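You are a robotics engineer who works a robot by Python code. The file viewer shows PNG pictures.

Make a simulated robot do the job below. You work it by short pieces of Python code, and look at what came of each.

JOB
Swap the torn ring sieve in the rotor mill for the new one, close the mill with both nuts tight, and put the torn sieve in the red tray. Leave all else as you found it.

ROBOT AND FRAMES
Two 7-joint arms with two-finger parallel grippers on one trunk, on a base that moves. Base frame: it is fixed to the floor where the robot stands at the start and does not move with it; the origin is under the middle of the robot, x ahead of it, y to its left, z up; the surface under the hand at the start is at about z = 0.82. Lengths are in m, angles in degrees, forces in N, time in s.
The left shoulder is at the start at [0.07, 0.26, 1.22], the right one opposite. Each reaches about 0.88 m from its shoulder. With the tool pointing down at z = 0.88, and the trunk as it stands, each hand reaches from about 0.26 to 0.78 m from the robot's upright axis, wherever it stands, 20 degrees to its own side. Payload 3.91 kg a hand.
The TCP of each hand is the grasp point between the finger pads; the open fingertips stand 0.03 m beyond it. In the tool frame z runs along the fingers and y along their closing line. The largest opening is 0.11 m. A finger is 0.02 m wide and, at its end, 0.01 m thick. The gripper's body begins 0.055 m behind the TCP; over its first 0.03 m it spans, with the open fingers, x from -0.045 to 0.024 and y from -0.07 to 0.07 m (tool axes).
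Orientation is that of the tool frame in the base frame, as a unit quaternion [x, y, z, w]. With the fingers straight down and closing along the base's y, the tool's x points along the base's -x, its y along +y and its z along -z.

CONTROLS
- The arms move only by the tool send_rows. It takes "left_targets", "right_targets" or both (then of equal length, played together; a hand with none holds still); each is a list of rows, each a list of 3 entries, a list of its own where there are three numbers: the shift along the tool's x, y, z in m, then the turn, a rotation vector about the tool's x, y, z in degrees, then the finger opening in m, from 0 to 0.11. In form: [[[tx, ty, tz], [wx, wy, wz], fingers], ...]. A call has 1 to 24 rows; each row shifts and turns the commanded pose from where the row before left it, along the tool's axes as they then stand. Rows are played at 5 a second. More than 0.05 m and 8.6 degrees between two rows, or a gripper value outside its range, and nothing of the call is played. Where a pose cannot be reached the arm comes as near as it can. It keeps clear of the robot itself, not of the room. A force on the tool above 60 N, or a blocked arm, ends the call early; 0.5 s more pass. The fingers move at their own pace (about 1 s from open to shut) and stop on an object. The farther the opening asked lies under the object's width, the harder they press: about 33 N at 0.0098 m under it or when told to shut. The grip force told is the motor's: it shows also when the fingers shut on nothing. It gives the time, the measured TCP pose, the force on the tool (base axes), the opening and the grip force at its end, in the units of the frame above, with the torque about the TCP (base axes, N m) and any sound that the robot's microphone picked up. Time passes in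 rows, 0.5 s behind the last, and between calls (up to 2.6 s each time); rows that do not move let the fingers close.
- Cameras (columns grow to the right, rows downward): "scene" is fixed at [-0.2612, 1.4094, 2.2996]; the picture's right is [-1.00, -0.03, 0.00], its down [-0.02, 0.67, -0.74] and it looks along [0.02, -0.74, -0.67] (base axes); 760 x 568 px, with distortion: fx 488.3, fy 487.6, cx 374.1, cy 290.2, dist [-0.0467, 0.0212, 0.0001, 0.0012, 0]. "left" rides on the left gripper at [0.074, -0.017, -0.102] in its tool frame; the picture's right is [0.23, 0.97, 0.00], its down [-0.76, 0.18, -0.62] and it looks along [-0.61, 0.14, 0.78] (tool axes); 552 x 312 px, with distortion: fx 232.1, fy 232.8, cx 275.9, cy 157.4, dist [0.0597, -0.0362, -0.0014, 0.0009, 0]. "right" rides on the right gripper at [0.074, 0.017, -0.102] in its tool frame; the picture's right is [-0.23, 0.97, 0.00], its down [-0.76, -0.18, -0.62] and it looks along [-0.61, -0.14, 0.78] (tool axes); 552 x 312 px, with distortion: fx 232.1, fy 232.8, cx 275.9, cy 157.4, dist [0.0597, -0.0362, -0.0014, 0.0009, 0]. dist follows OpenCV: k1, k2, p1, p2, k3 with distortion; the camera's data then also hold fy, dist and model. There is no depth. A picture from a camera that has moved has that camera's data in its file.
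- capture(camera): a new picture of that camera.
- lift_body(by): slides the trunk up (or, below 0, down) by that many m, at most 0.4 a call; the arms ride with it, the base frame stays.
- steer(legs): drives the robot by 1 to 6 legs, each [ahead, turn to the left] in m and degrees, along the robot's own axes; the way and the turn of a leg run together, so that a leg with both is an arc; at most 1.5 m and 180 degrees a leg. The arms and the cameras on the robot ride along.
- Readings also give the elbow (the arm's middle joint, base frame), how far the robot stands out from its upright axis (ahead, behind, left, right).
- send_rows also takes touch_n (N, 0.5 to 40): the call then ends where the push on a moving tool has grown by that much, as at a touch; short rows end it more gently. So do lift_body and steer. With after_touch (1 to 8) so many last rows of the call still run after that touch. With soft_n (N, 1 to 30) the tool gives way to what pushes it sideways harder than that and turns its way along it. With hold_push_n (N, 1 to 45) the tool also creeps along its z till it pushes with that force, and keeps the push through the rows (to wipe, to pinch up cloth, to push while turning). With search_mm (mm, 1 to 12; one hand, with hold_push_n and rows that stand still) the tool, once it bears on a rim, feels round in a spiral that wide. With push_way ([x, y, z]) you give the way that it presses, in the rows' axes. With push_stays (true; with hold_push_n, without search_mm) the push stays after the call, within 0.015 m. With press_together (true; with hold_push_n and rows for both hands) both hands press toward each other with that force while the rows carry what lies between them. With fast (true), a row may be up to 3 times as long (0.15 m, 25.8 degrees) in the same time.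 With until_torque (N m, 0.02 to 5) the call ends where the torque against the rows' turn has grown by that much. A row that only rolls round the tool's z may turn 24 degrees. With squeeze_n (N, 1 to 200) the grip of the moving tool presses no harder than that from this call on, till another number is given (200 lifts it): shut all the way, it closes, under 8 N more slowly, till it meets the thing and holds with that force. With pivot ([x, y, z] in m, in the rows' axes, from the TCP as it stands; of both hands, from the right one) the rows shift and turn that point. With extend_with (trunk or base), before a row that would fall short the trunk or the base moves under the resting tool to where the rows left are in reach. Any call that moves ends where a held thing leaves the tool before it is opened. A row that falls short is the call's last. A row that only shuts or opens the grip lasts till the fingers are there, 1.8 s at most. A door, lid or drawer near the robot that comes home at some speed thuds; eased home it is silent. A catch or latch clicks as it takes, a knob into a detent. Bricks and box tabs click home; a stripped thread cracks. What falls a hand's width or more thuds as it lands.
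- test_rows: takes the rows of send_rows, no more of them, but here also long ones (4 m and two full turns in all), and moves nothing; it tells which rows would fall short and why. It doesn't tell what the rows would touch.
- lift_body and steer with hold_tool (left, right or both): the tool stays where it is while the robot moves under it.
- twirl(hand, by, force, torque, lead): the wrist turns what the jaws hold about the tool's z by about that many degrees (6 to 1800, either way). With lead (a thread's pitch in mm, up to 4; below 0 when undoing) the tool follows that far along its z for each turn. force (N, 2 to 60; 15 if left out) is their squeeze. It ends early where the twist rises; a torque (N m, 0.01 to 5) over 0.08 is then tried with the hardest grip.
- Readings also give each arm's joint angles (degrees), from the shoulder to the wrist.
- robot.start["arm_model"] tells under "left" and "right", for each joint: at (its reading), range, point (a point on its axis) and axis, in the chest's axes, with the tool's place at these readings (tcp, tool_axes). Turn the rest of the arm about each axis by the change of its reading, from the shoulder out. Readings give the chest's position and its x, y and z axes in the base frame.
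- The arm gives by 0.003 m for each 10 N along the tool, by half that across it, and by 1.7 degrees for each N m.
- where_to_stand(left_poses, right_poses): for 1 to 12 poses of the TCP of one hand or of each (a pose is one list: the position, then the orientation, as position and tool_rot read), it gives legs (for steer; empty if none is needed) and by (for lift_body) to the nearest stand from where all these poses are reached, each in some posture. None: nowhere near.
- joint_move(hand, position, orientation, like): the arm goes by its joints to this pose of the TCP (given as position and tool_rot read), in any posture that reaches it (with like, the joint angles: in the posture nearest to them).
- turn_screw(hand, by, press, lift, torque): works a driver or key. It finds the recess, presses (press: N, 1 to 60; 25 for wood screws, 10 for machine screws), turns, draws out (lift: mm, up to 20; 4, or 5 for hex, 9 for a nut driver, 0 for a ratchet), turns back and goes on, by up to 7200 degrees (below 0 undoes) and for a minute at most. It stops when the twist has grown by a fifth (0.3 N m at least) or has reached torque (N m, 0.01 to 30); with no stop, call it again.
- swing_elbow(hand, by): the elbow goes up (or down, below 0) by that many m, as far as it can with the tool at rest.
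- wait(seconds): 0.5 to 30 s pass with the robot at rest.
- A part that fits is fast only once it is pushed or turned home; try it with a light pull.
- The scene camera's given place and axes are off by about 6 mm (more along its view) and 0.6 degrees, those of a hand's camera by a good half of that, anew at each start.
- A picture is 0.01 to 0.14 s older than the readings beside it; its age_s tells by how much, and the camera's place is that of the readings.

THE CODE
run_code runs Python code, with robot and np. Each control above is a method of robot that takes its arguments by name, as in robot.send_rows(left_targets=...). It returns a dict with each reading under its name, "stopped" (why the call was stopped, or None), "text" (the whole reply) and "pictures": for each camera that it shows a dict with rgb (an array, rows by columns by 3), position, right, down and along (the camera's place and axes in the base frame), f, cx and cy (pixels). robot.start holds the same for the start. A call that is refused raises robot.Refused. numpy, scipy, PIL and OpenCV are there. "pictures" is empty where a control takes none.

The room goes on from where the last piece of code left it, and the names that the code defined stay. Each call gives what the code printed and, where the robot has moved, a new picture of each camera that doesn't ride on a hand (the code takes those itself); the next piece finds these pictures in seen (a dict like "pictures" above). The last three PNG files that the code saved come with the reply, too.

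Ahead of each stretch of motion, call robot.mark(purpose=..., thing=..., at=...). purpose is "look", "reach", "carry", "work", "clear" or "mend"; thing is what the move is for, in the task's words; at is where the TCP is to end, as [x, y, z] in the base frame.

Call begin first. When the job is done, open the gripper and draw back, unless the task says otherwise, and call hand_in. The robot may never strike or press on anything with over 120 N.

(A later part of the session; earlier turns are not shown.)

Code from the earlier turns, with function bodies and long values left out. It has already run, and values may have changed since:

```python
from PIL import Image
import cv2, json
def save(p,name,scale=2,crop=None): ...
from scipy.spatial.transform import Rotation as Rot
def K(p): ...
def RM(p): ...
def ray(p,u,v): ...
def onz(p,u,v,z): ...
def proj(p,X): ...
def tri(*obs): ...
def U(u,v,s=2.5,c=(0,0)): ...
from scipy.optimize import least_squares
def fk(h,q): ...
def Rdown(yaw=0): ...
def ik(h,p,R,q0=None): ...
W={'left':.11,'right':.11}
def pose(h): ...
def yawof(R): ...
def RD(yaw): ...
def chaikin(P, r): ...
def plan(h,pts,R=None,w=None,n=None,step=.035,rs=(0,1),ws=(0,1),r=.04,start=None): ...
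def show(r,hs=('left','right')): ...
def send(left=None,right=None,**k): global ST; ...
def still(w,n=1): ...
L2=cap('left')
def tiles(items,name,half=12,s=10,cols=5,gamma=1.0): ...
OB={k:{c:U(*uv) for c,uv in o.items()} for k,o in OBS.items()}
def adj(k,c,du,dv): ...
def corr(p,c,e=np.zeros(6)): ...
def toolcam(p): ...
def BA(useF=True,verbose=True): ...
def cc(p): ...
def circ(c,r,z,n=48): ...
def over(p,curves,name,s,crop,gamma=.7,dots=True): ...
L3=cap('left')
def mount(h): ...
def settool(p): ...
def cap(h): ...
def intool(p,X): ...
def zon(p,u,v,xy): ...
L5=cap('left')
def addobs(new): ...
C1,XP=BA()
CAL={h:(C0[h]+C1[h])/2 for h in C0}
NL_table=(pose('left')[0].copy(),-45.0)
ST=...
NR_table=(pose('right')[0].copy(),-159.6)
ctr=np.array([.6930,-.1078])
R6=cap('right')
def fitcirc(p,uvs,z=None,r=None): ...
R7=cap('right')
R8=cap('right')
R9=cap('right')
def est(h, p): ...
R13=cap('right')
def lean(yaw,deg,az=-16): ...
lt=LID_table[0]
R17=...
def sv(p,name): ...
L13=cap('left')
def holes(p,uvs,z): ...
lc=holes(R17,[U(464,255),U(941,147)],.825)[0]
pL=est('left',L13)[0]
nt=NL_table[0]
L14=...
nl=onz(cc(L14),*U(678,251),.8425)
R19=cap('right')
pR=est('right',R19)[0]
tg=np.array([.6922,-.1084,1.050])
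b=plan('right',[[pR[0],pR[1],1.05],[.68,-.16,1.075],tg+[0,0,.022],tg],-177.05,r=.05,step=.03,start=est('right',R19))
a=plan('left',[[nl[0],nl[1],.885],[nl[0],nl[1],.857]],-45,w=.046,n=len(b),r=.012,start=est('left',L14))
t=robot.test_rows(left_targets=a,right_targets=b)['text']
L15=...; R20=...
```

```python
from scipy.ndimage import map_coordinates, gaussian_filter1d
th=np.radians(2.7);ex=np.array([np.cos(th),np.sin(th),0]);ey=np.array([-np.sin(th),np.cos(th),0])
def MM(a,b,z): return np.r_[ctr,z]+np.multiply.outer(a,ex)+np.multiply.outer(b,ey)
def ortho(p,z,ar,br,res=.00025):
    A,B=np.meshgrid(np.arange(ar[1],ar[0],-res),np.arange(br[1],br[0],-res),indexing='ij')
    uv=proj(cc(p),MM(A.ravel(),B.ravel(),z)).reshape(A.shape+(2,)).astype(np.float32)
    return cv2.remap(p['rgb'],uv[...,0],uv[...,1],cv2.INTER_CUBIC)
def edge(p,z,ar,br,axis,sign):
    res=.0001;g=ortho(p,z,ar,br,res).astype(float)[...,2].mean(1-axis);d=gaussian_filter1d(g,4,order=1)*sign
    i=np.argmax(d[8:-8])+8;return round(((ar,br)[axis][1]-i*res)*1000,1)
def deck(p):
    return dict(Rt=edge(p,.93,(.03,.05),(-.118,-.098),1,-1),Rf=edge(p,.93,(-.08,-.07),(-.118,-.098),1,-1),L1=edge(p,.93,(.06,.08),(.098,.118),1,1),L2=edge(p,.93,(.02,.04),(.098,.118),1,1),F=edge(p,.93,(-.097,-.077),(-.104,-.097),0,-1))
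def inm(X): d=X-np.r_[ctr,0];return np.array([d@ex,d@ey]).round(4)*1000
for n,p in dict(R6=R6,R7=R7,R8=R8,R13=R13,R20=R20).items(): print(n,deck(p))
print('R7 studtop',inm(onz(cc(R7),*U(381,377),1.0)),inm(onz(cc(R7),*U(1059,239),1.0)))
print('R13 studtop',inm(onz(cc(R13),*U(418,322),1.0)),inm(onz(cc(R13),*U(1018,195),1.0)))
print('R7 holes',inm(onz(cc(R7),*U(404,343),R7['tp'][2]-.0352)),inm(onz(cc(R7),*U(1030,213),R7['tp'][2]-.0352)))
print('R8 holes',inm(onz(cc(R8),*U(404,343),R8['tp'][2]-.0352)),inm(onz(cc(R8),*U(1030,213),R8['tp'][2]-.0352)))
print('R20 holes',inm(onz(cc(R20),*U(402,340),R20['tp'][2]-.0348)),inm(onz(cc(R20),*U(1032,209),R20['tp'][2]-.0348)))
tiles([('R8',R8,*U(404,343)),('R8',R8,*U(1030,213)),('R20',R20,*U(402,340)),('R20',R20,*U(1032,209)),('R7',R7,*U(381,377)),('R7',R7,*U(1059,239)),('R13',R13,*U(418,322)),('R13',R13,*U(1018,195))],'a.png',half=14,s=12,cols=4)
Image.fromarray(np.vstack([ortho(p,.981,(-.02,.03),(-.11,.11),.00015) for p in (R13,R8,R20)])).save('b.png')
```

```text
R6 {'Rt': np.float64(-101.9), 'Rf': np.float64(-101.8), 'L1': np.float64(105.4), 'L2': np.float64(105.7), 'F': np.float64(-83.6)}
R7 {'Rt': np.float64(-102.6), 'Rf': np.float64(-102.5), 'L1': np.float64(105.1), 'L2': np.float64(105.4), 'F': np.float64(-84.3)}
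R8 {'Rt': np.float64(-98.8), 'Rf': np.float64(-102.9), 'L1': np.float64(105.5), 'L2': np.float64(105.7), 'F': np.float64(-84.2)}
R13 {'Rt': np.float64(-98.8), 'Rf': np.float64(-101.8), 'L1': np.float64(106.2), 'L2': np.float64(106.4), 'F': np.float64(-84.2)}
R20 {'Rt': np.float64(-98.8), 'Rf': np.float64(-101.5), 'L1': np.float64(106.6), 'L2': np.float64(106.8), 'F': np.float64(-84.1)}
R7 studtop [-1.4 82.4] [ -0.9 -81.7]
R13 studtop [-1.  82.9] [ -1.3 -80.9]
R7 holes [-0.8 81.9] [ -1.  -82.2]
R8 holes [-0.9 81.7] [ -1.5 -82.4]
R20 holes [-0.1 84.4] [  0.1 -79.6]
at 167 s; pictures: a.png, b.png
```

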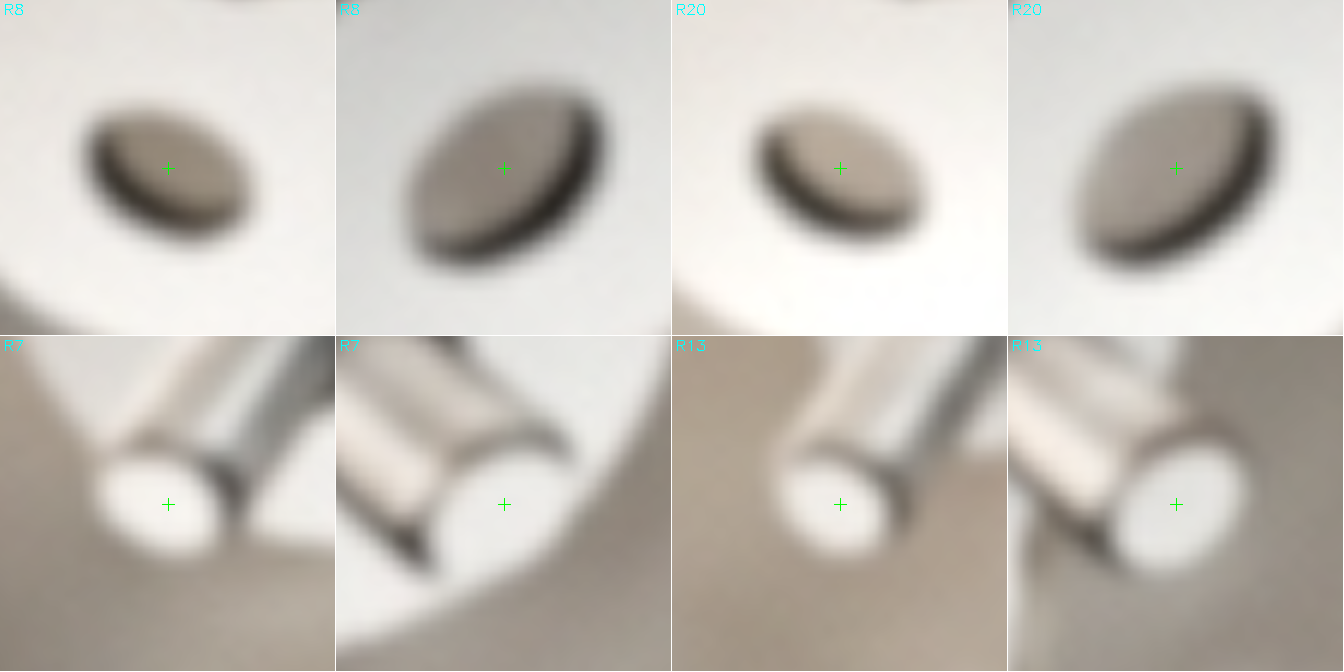

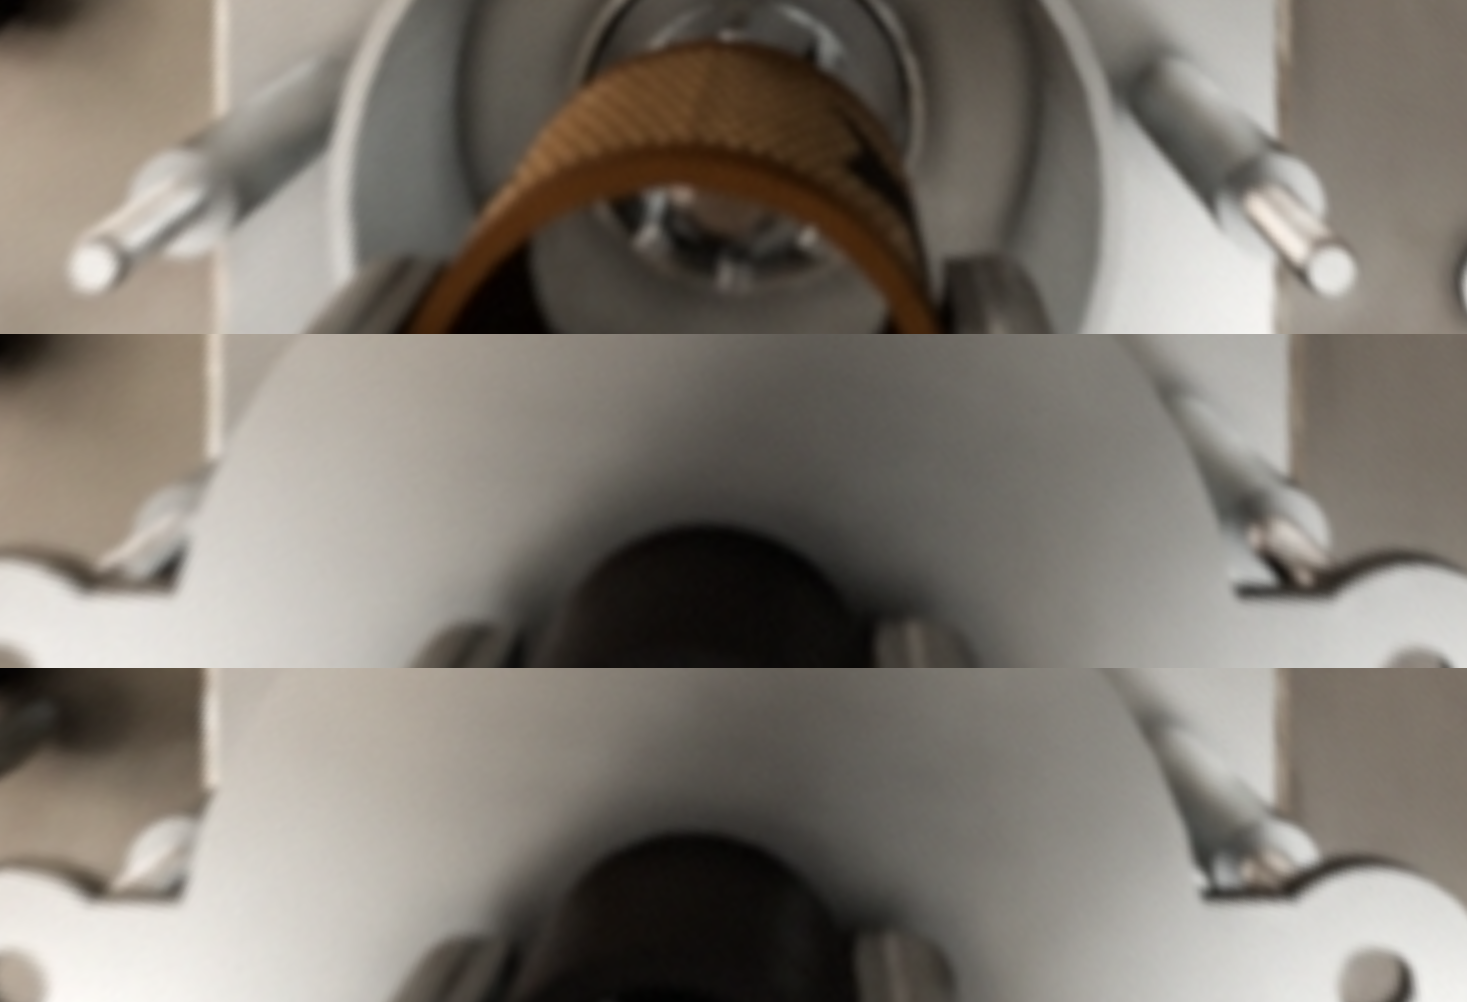

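```python
robot.mark(purpose='carry',thing='mill lid',at=[tg[0],tg[1],1.020])
send(right=[[[-.001,.0009,.003],[0,0,0],0.0]]+[[[0,0,.0025],[0,0,0],0.0] for _ in range(13)],touch_n=7)
R21=cap('right');print(R21['tp']);save(R21,'r.png',2.5)
```

```text
t 170.4 stopped: stopped in row 14 (right hand): the force on the tool changed by as much as was asked; the commanded pose now lies on the row's line, as far along as the tool got
right [0.6919, -0.1094, 1.0204] yaw -177.1 z [ 0.002  0.    -1.   ] F [-0.5, 1.8, -1.7] T [0.04, -0.02, -0.02] w 0.0378 g 32.7 q [115.4, 14.5, -114.1, 110.9, -65.2, 16.9, 2.0]
  > right joints allow a turn about the tool's z of: [170.0, -180.0]
  > stopped in row 14 (right hand): the force on the tool changed by as much as was asked; the commanded pose now lies on the row's line, as far along as the tool got
[ 0.69084064 -0.10839071  1.01971489]
at 170 s; pictures: scene, r.png
```

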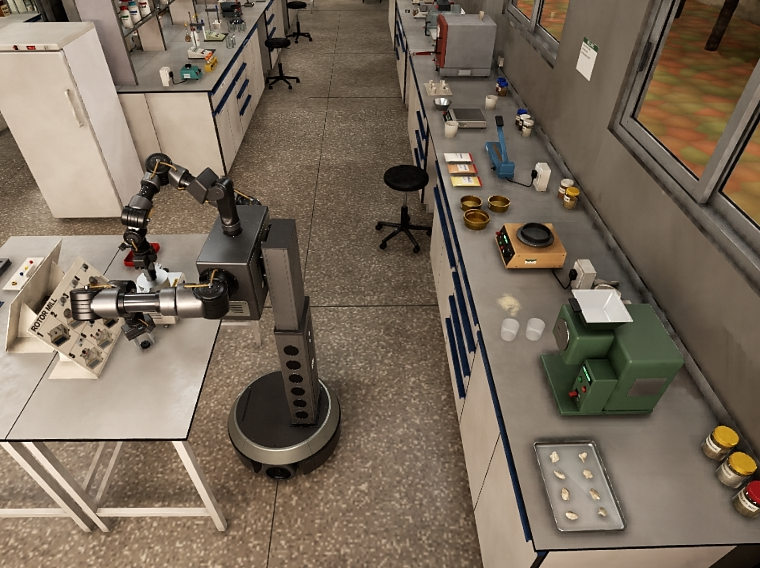

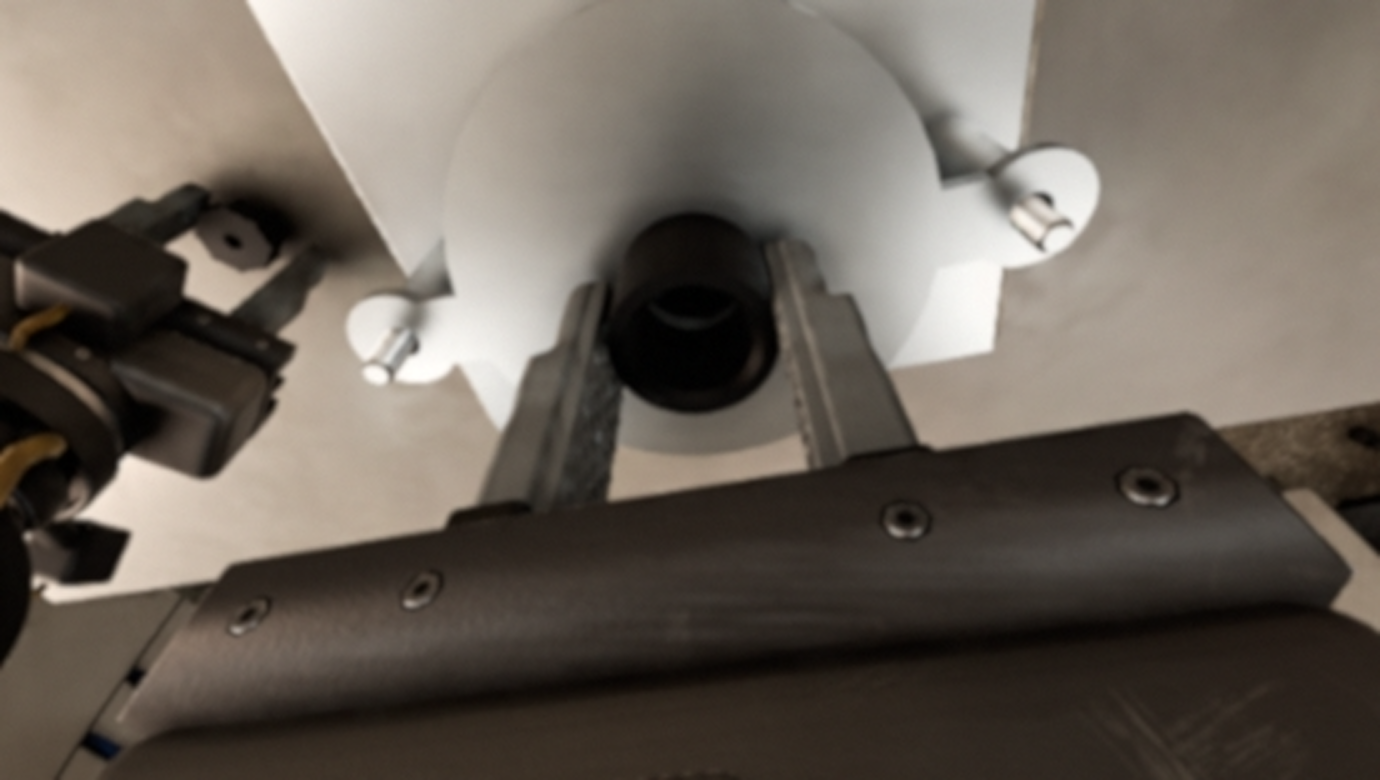

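```python
e=intool(L15,onz(cc(L15),*U(716,348),.842));print(e)
robot.mark(purpose='reach',thing='left nut',at=[nl[0],nl[1],.856])
send(left=[[[float(e[0]),float(e[1]),0],[0,0,0],.040]]+still(0.0,1),right=still(.056,2),squeeze_n=22)
L16=cap('left');R22=cap('right');save(L16,'a.png',2)
pL=est('left',L16)[0];pR=est('right',R22)[0]
sL=np.array([.6888,-.0260]);sR=np.array([.6965,-.1897]);nt=NR_table[0]
a=plan('left',[[pL[0],pL[1],1.045],[sL[0],sL[1]+.02,1.07],[sL[0],sL[1],1.064],[sL[0],sL[1],1.046]],-45,r=.05,step=.028,start=est('left',L16))
b=plan('right',[[pR[0],pR[1],1.08],[nt[0],nt[1],1.06],[nt[0],nt[1],.90]],-159.6,w=.05,n=len(a),r=.045,start=est('right',R22))
t=robot.test_rows(left_targets=a,right_targets=b)['text'];print(len(a),t)
if t.startswith('every') and .027<ST['left_width']<.034:
    robot.mark(purpose='carry',thing='left nut',at=[sL[0],sL[1],1.025])
    send(left=a,right=b)
    R23=cap('right');L17=cap('left');print(R23['tp'],L17['tp'])
    save(R23,'r.png',2.5);save(L17,'l.png',2.5)
```

```text
[0.00267634 0.00385775 0.01263816]
t 171.6 stopped: None
left [0.678, 0.1258, 0.8546] yaw -44.7 z [-0.002 -0.004 -1.   ] F [0.3, -0.6, 0.8] T [-0.04, 0.01, 0.01] w 0.0285 g 19.6 q [96.6, 13.7, -122.7, 107.2, -58.1, -2.6, 135.9]
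right [0.6912, -0.1099, 1.0193] yaw -177.0 z [-0.008 -0.002 -1.   ] F [0.3, 0.1, -1.4] T [0.01, -0.02, -0.02] w 0.0554 g 0.1 q [115.3, 14.5, -114.1, 110.6, -65.3, 17.4, 1.7]
  > left joints allow a turn about the tool's z of: [310.0, -40.0]
  > right joints allow a turn about the tool's z of: [170.0, -180.0]
15 every row is in reach
t 175.3 stopped: None
left [0.6872, -0.025, 1.0455] yaw -44.9 z [ 0.009  0.001 -1.   ] F [0.0, 1.0, 0.0] T [0.02, -0.01, 0.0] w 0.029 g 19.4 q [116.1, -4.3, -108.4, 94.9, -67.3, 23.8, 144.9]
right [0.7607, -0.3356, 0.8973] yaw -159.4 z [ 0.008  0.001 -1.   ] F [0.5, 0.0, -0.6] T [0.03, 0.0, -0.01] w 0.0497 g 0.1 q [102.0, 38.2, -124.5, 94.4, -62.1, 7.0, -55.5]
  > left joints allow a turn about the tool's z of: [230.0, -30.0]
  > right joints allow a turn about the tool's z of: [230.0, -120.0]
[ 0.76126946 -0.33569507  0.89738099] [ 0.68648884 -0.02569819  1.0446918 ]
at 175 s; pictures: scene, a.png, r.png, l.png
```

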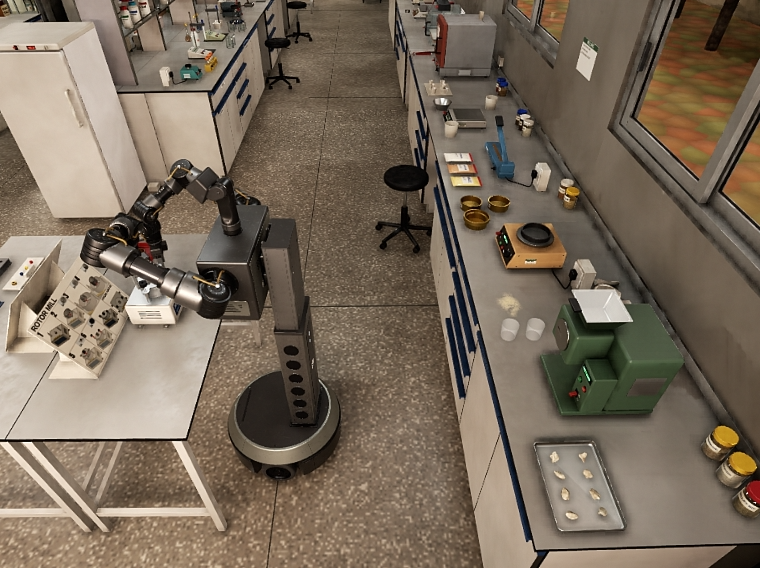

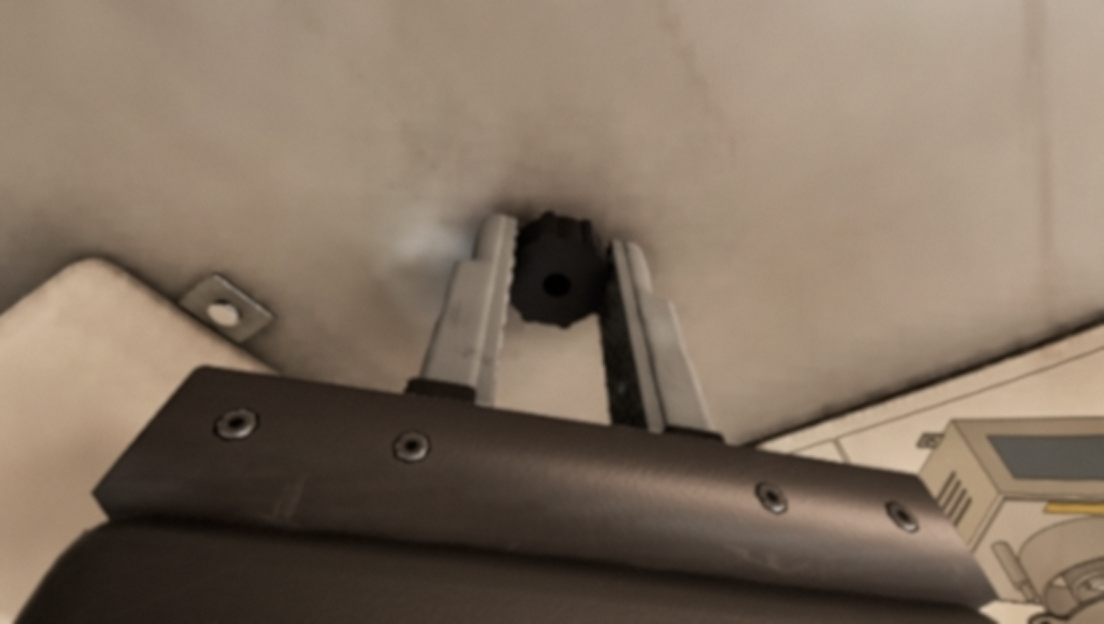

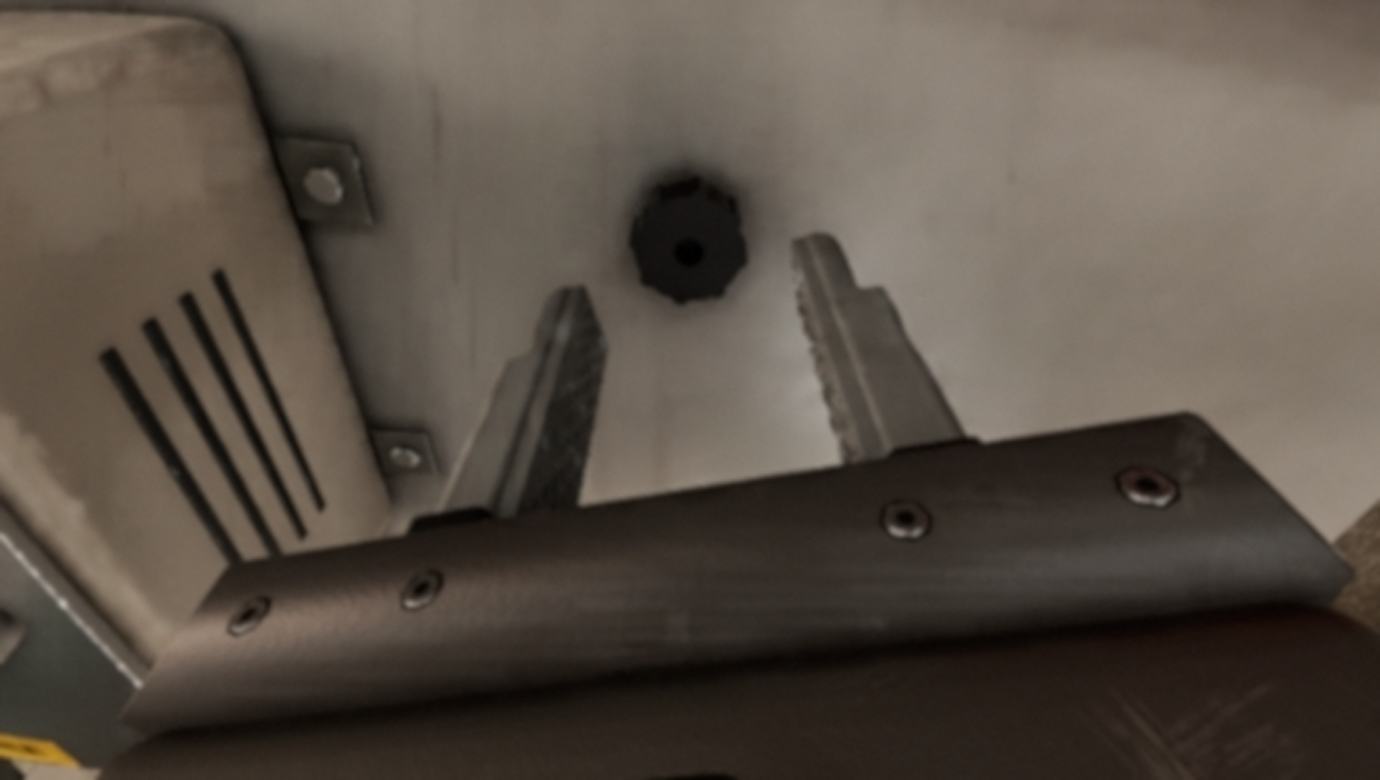

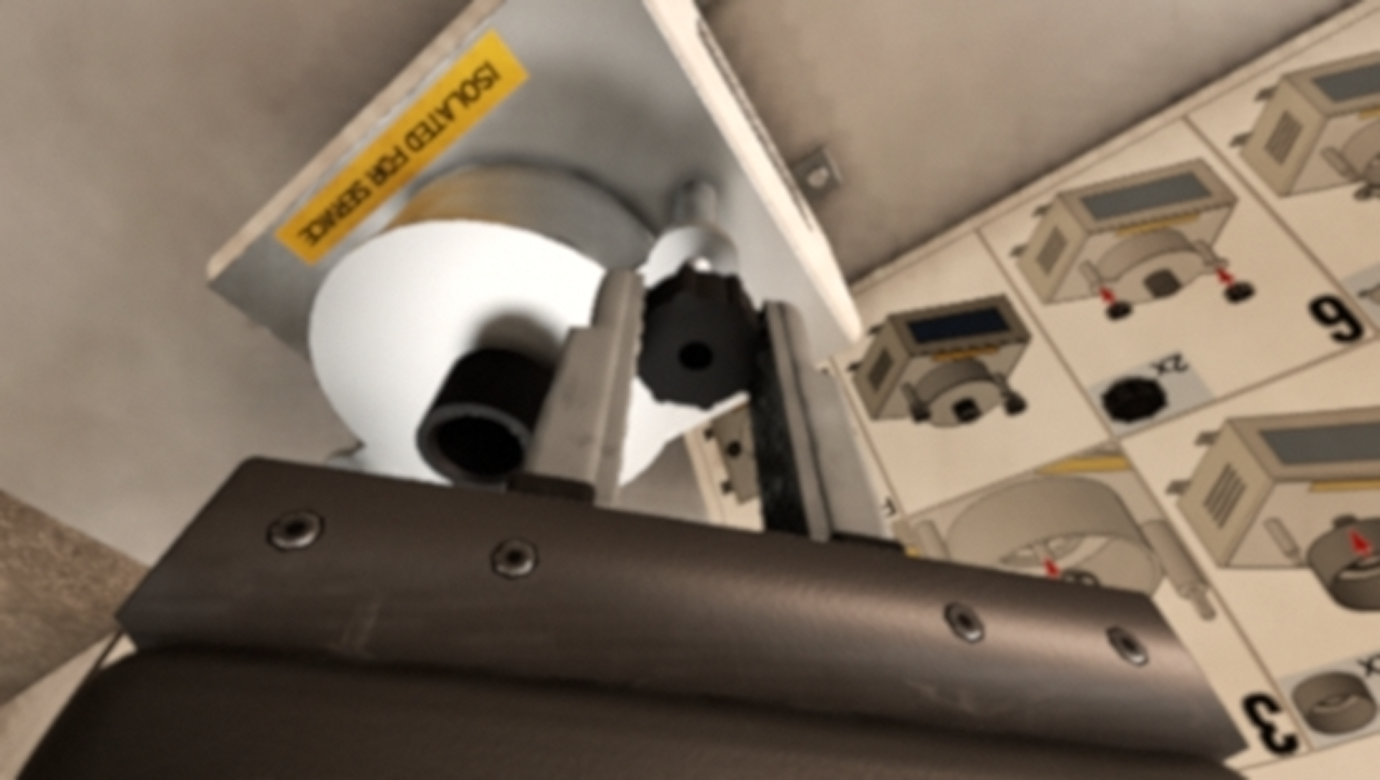

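```python
def refine(p,obs):
    q=cc(p);q['tp']=p['tp']
    def f(e): 
        r=corr(p,CAL[p['hand']],e)
        return np.r_[np.concatenate([(proj(r,X)[0]-uv)/.5 for X,uv in obs]),e/([.001]*3+[.002]*3)]
    s=least_squares(f,np.zeros(6),x_scale=.001);print('pose corr',(s.x*1000).round(1),'res',np.abs(s.fun[:-6]).max().round(1))
    return corr(p,CAL[p['hand']],s.x)
_,X0=BA(False,False);XA={k:(XP[k]+X0[k])/2 for k in XP}
o={'labA':(492,29),'labB':(530,75),'labC':(274,235),'labD':(312,266),'boltLB':(819,177),'fun':(478,443),'cFun':(966,408),'cAboveM':(734,448)}
q=refine(L17,[(XA[k],U(*uv)) for k,uv in o.items()])
top=onz(q,*U(696,356),L17['tp'][2]-.0126);print('nut top',top,'stud',XA['nutL'],'tool',intool(L17,onz(cc(L17),*U(696,356),L17['tp'][2]-.0126)))
q5=refine(L5,[(XA[k],OB[k]['L5']) for k in OB if 'L5' in OB[k]]);print('L5 nut top',onz(q5,*U(697,347),L5['tp'][2]-.015))
over(q,[circ(XA['nutL'],.004,.985,16),circ(XA['nutL'],.0145,.985,32),circ(XA['nutL'],.0085,.93,24),circ(XA['fun'],.019,1.014)],'a.png',10,(160,55,320,200),.8)
print(onz(cc(R23),*U(688,252),.842),NR_table)
```

```text
pose corr [ 0.8  0.5  1.  -0.1  1.2 -1.6] res 2.0
nut top [ 0.68821817 -0.02609272  1.0320918 ] stud [ 0.68880058 -0.02616112  1.00542515] tool [-0.00057137 -0.00021878  0.01260216]
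pose corr [-0.9  0.1 -0.2  0.3 -0.4  0. ] res 1.1
L5 nut top [ 0.6886575  -0.02572484  1.01548189]
[ 0.76105391 -0.33377938  0.842     ] (array([ 0.7605, -0.3343,  0.8579]), -159.6)
at 175 s; pictures: a.png
```

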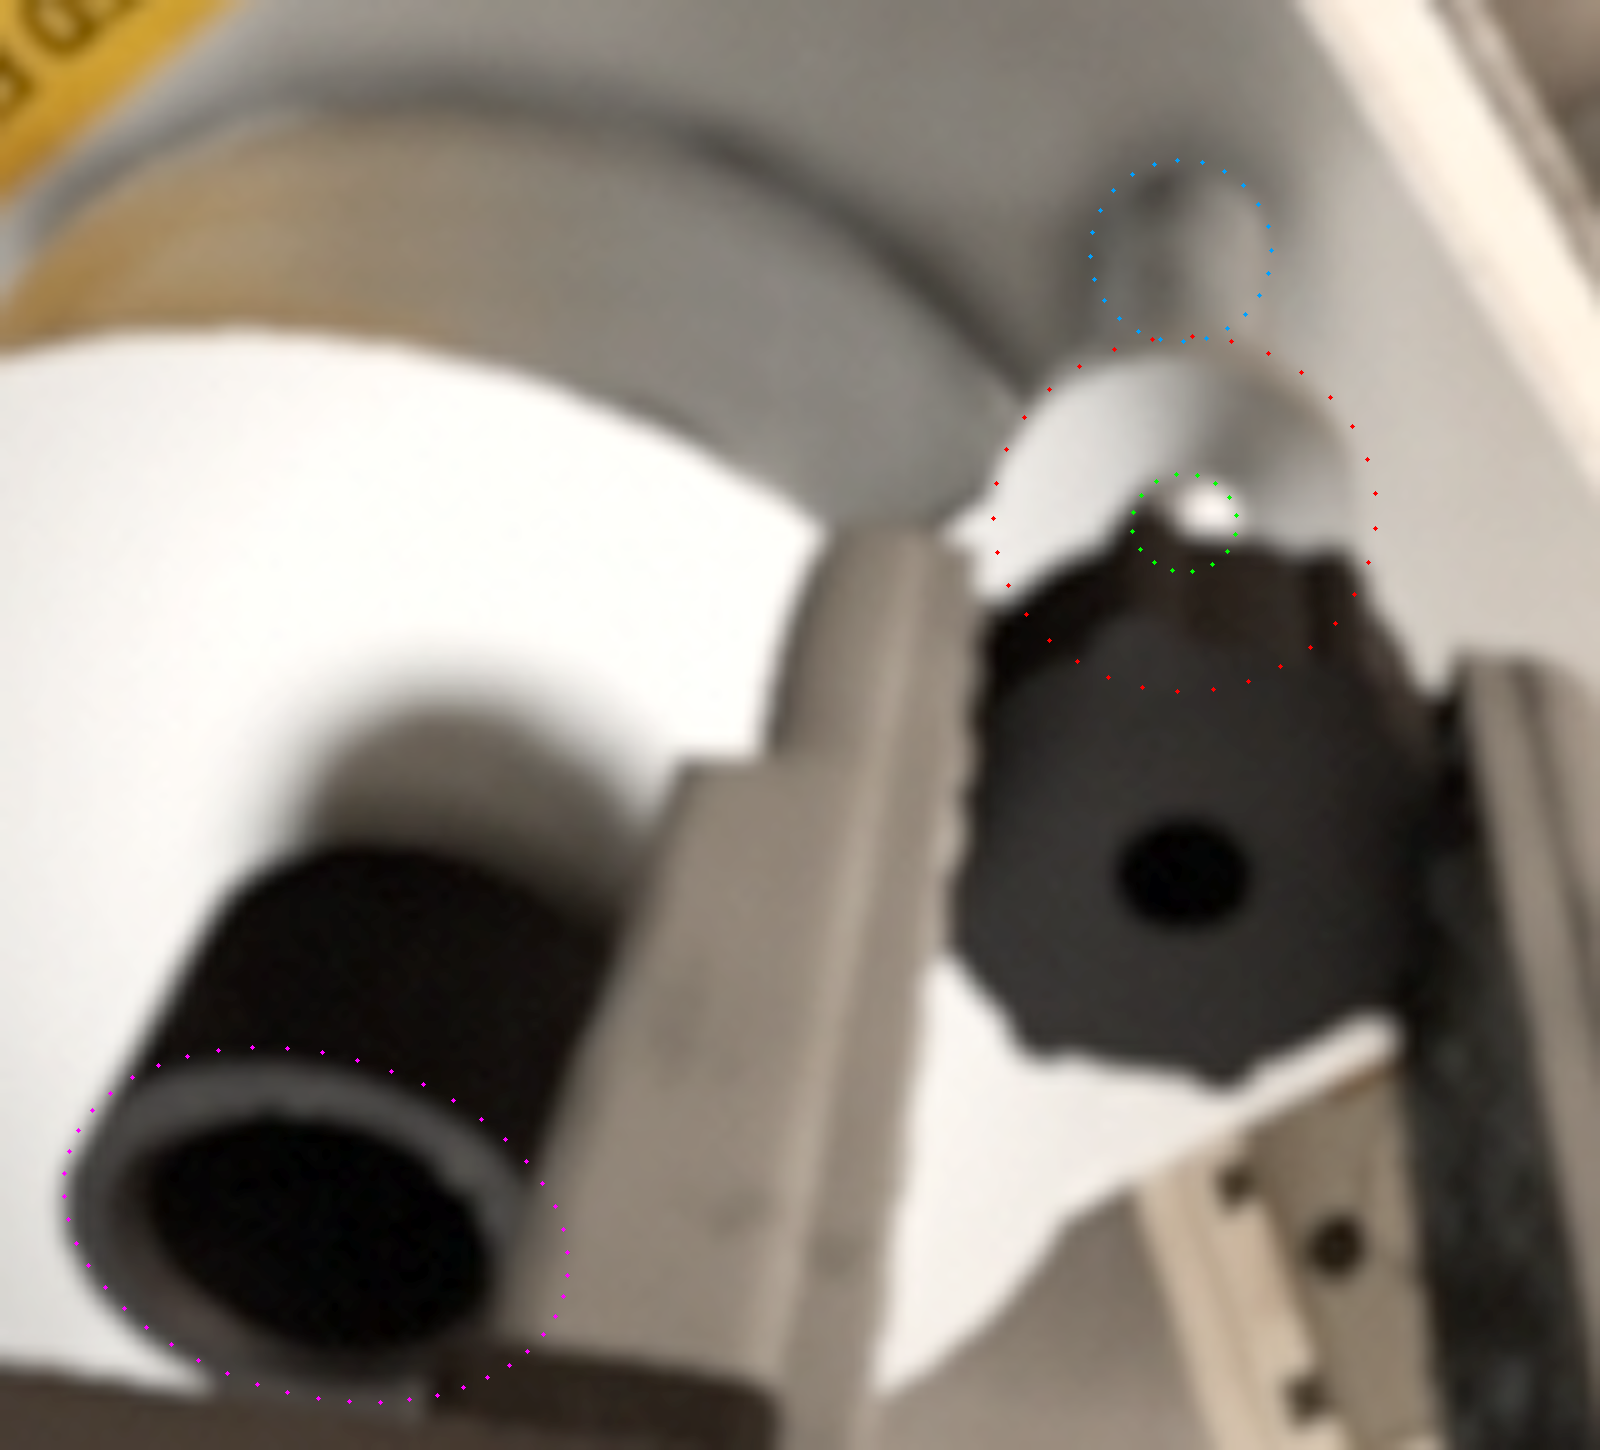

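```python
robot.mark(purpose='carry',thing='left nut',at=[sL[0],sL[1],1.022])
d=pose('left')[1].inv().apply([.0003,0,0])
send(left=[[[float(d[0]),float(d[1]),.003],[0,0,0],0.0]]+[[[0,0,.002],[0,0,0],0.0] for _ in range(13)],touch_n=4)
L18=cap('left');print(L18['tp']);save(L18,'l.png',2.5)
```

```text
t 178.3 stopped: stopped in row 13 (left hand): the force on the tool changed by as much as was asked; the commanded pose now lies on the row's line, as far along as the tool got
left [0.6891, -0.0259, 1.0241] yaw -44.9 z [ 0.006 -0.002 -1.   ] F [-0.3, 0.1, 0.5] T [-0.04, 0.09, -0.03] w 0.029 g 19.5 q [114.2, -4.9, -110.4, 94.9, -65.5, 21.8, 145.3]
  > left joints allow a turn about the tool's z of: [230.0, -30.0]
  > stopped in row 13 (left hand): the force on the tool changed by as much as was asked; the commanded pose now lies on the row's line, as far along as the tool got
[ 0.68800077 -0.02496717  1.02361469]
at 178 s; pictures: scene, l.png
```

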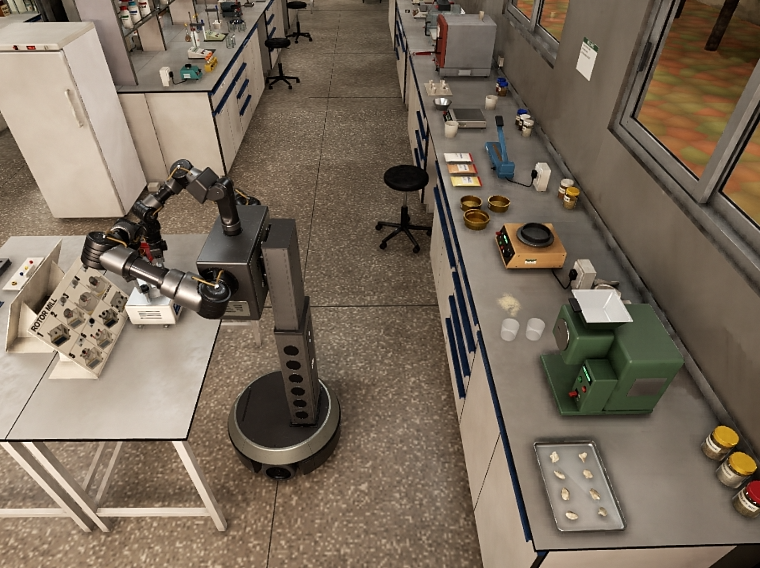

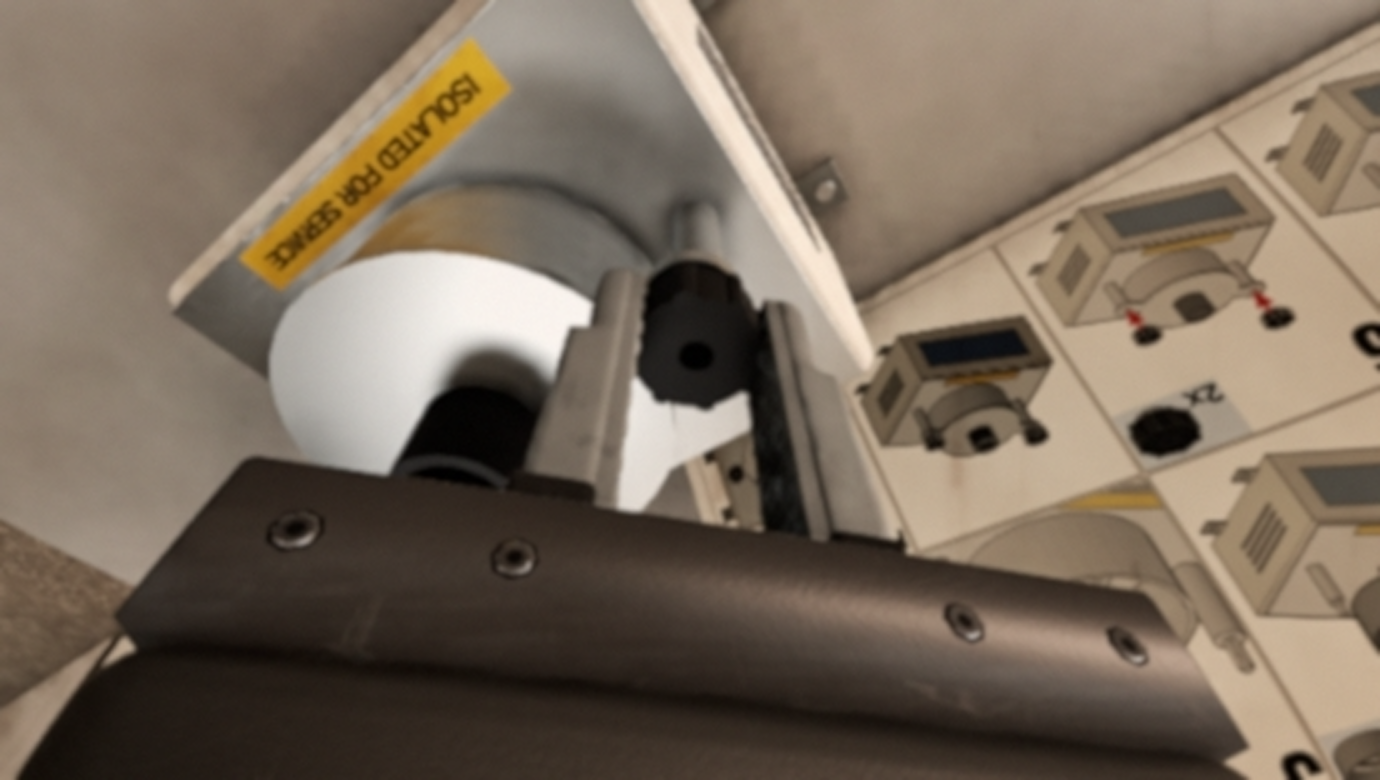

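```python
robot.mark(purpose='work',thing='left nut',at=[sL[0],sL[1],1.018])
ST=robot.twirl(hand='left',by=1620,force=20,torque=1.0,lead=1.4);show(ST,['left'])
L19=cap('left');save(L19,'l.png',2.5);print(L19['tp'])
```

```text
t 237.3 stopped: it turns too hard, or the strokes slip, at about 0.68 N m
left [0.6892, -0.0266, 1.0169] yaw -179.0 z [ 0.004 -0.002 -1.   ] F [0.3, -0.1, -0.2] T [-0.03, 0.03, 0.03] w 0.0447 g 0.1 q [107.1, -3.7, -101.4, 92.2, -76.8, 16.4, 7.2]
  > left_mean force: [-0.14, 0.39, 0.1]
  > right_mean force: [0.18, 0.24, -0.07]
  > fingers rolled: 1379.0
  > strokes: 10
  > stopped: it turns too hard, or the strokes slip, at about 0.68 N m
[ 0.68968832 -0.02483999  1.01762249]
at 237 s; pictures: scene, l.png
```

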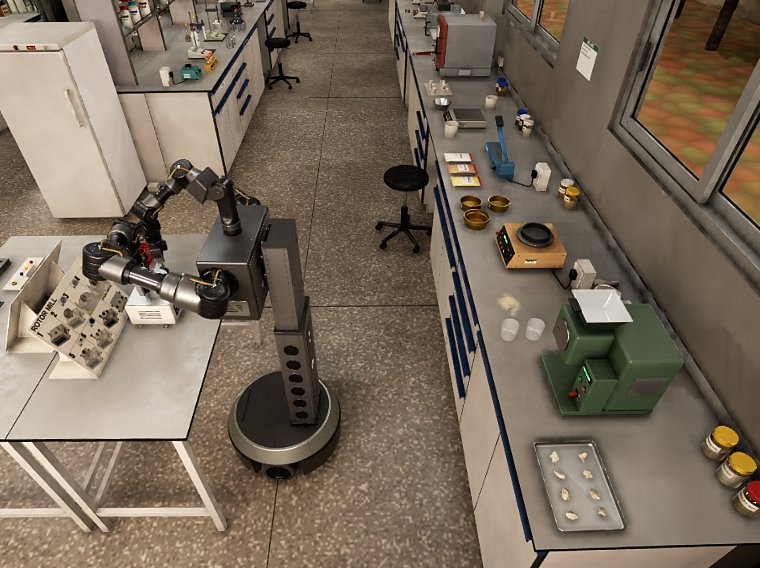

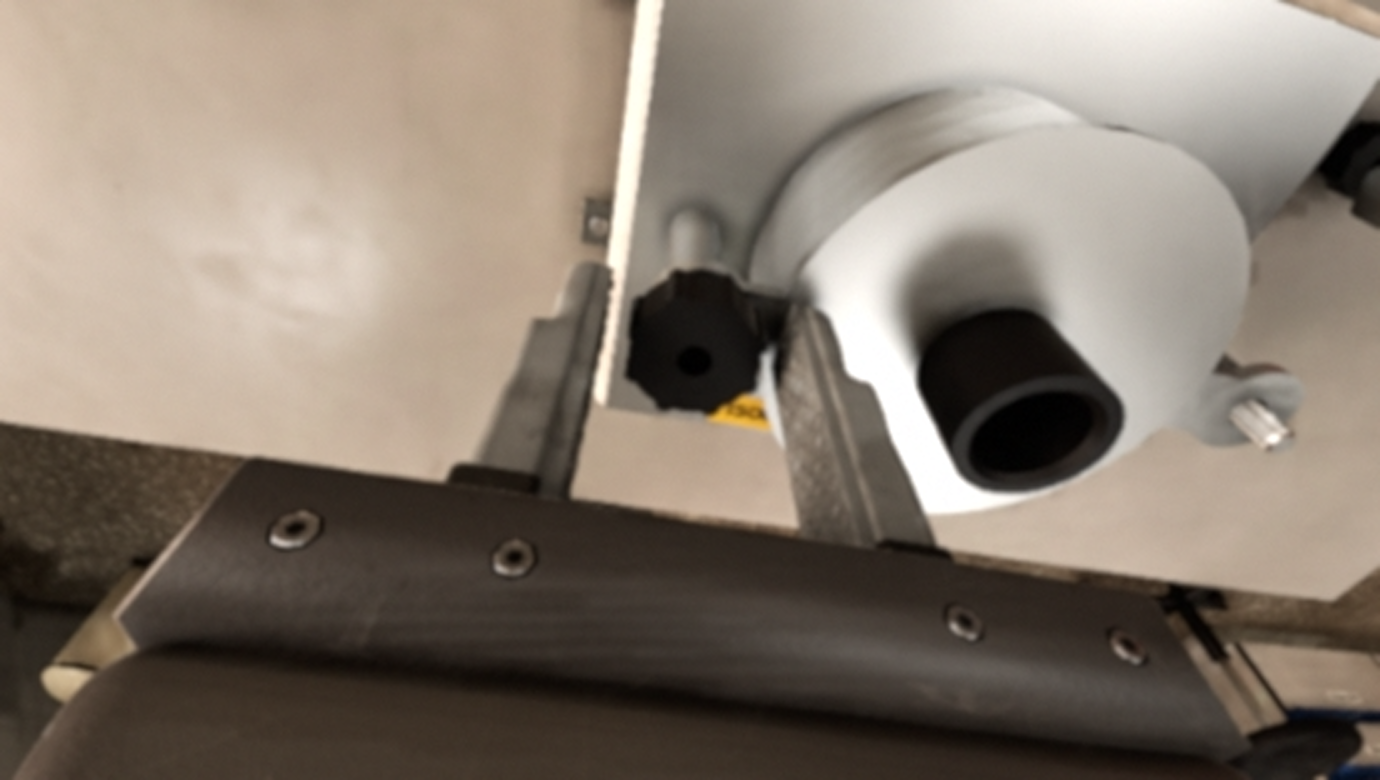

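```python
o=[(XA['labA'],U(709,422)),(XA['boltLF'],U(598,225)),(XA['fun'],U(1037,434)),(np.r_[XA['nutR'][:2],1.0],U(1275,437))]
q=refine(L19,o)
print('now',zon(q,*U(693,360),XA['nutL']),zon(cc(L19),*U(693,360),XA['nutL']))
q3=refine(L3,[(XA[k],OB[k]['L3']) for k in OB if 'L3' in OB[k] and k!='nutL']);print('first',zon(q3,*U(691,352),XA['nutL']))
a=L3['rgb'][70:180,230:330];b=L19['rgb'][70:180,230:330];c_=L18['rgb'][70:180,230:330]
save({'rgb':(255*(np.hstack([a,b,c_])/255.)**.45).astype(np.uint8)},'a.png',6)
```

```text
pose corr [ 1.1  0.8  1.6 -8.2 -2.1  1.8] res 4.4
now [ 0.6882 -0.0238  1.0055] [ 0.6883 -0.0241  1.0057]
pose corr [-0.3  0.5  0.9  0.8  0.1  0.4] res 1.1
first [ 0.6887 -0.0261  1.0057]
at 237 s; pictures: a.png
```

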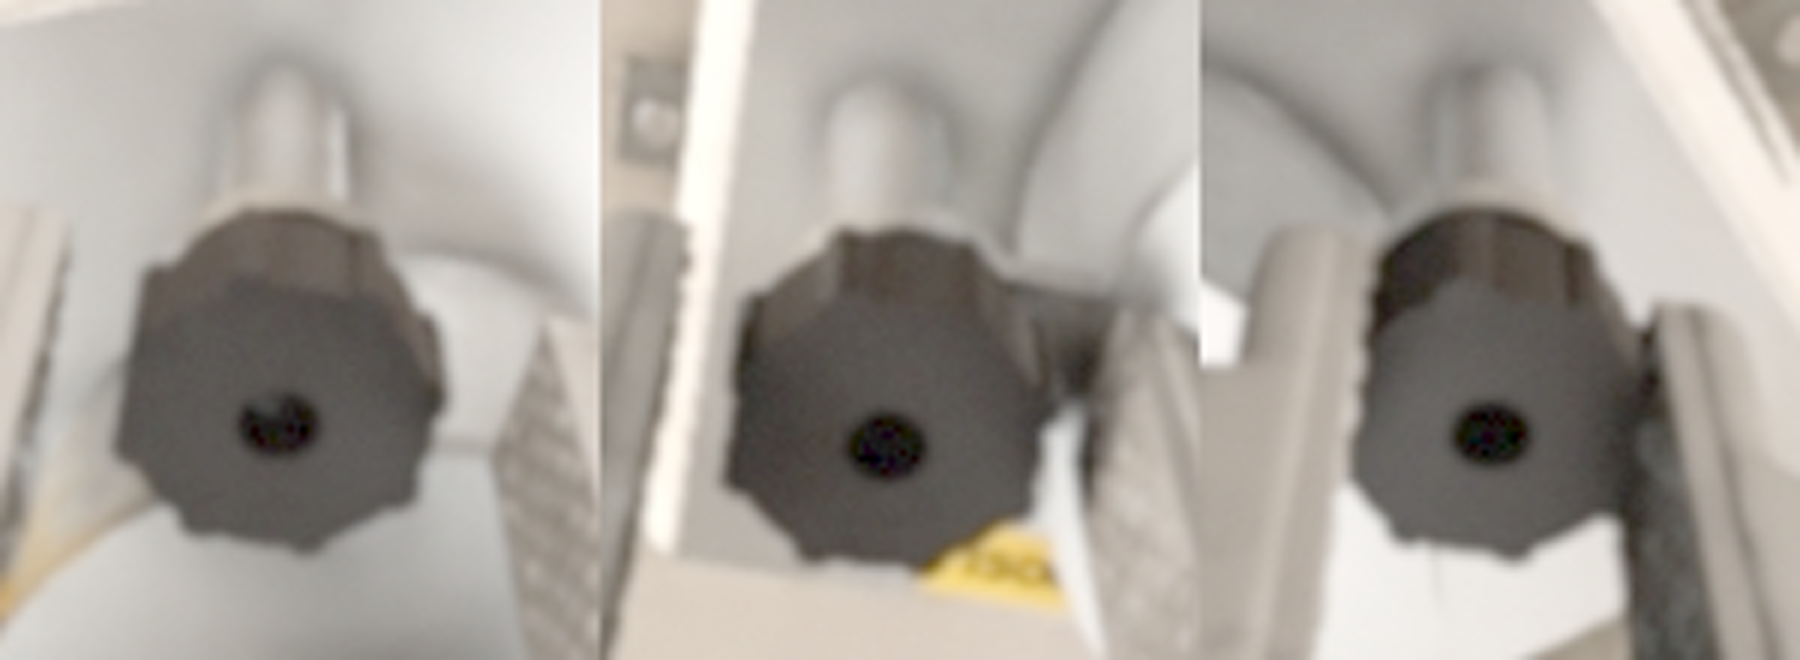

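```python
W['left']=.046
nr=onz(cc(R23),*U(688,252),.842);R24=cap('right');print(R24['tp'],onz(cc(R24),*U(688,252),.842))
robot.mark(purpose='reach',thing='right nut',at=[nr[0],nr[1],.857])
pL=est('left',L19)[0]
a=plan('left',[[pL[0],pL[1],1.088]],None,w=.06,n=7,start=est('left',L19))
b=plan('right',[[nr[0],nr[1],.857]],-159.6,w=.045,n=7,start=est('right',R24))
send(left=a,right=b)
R25=cap('right');L20=cap('left');print(R25['tp'],L20['tp'])
save(R25,'r.png',2.5)
save({'rgb':(255*(np.hstack([L2['rgb'][55:135,225:310],L20['rgb'][55:135,235:320]])/255.)**.55).astype(np.uint8)},'a.png',9)
```

```text
[ 0.76061158 -0.33409552  0.89882858] [ 0.75966114 -0.33225654  0.842     ]
t 239.2 stopped: None
left [0.6926, -0.0243, 1.0889] yaw -179.0 z [ 0.004  0.    -1.   ] F [-0.4, 0.0, 0.2] T [-0.01, 0.0, 0.01] w 0.0603 g 0.1 q [120.7, -4.3, -107.1, 92.2, -69.2, 29.7, 8.3]
right [0.7613, -0.334, 0.8558] yaw -159.4 z [ 0.004  0.003 -1.   ] F [0.6, -1.4, 0.3] T [0.0, 0.01, -0.02] w 0.0465 g 0.1 q [96.9, 36.8, -125.2, 91.2, -58.6, 4.8, -56.5]
  > left joints allow a turn about the tool's z of: [200.0, -160.0]
  > right joints allow a turn about the tool's z of: [230.0, -120.0]
[ 0.76053555 -0.33368836  0.8547582 ] [ 0.69195632 -0.02552038  1.08895976]
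at 239 s; pictures: scene, r.png, a.png
```

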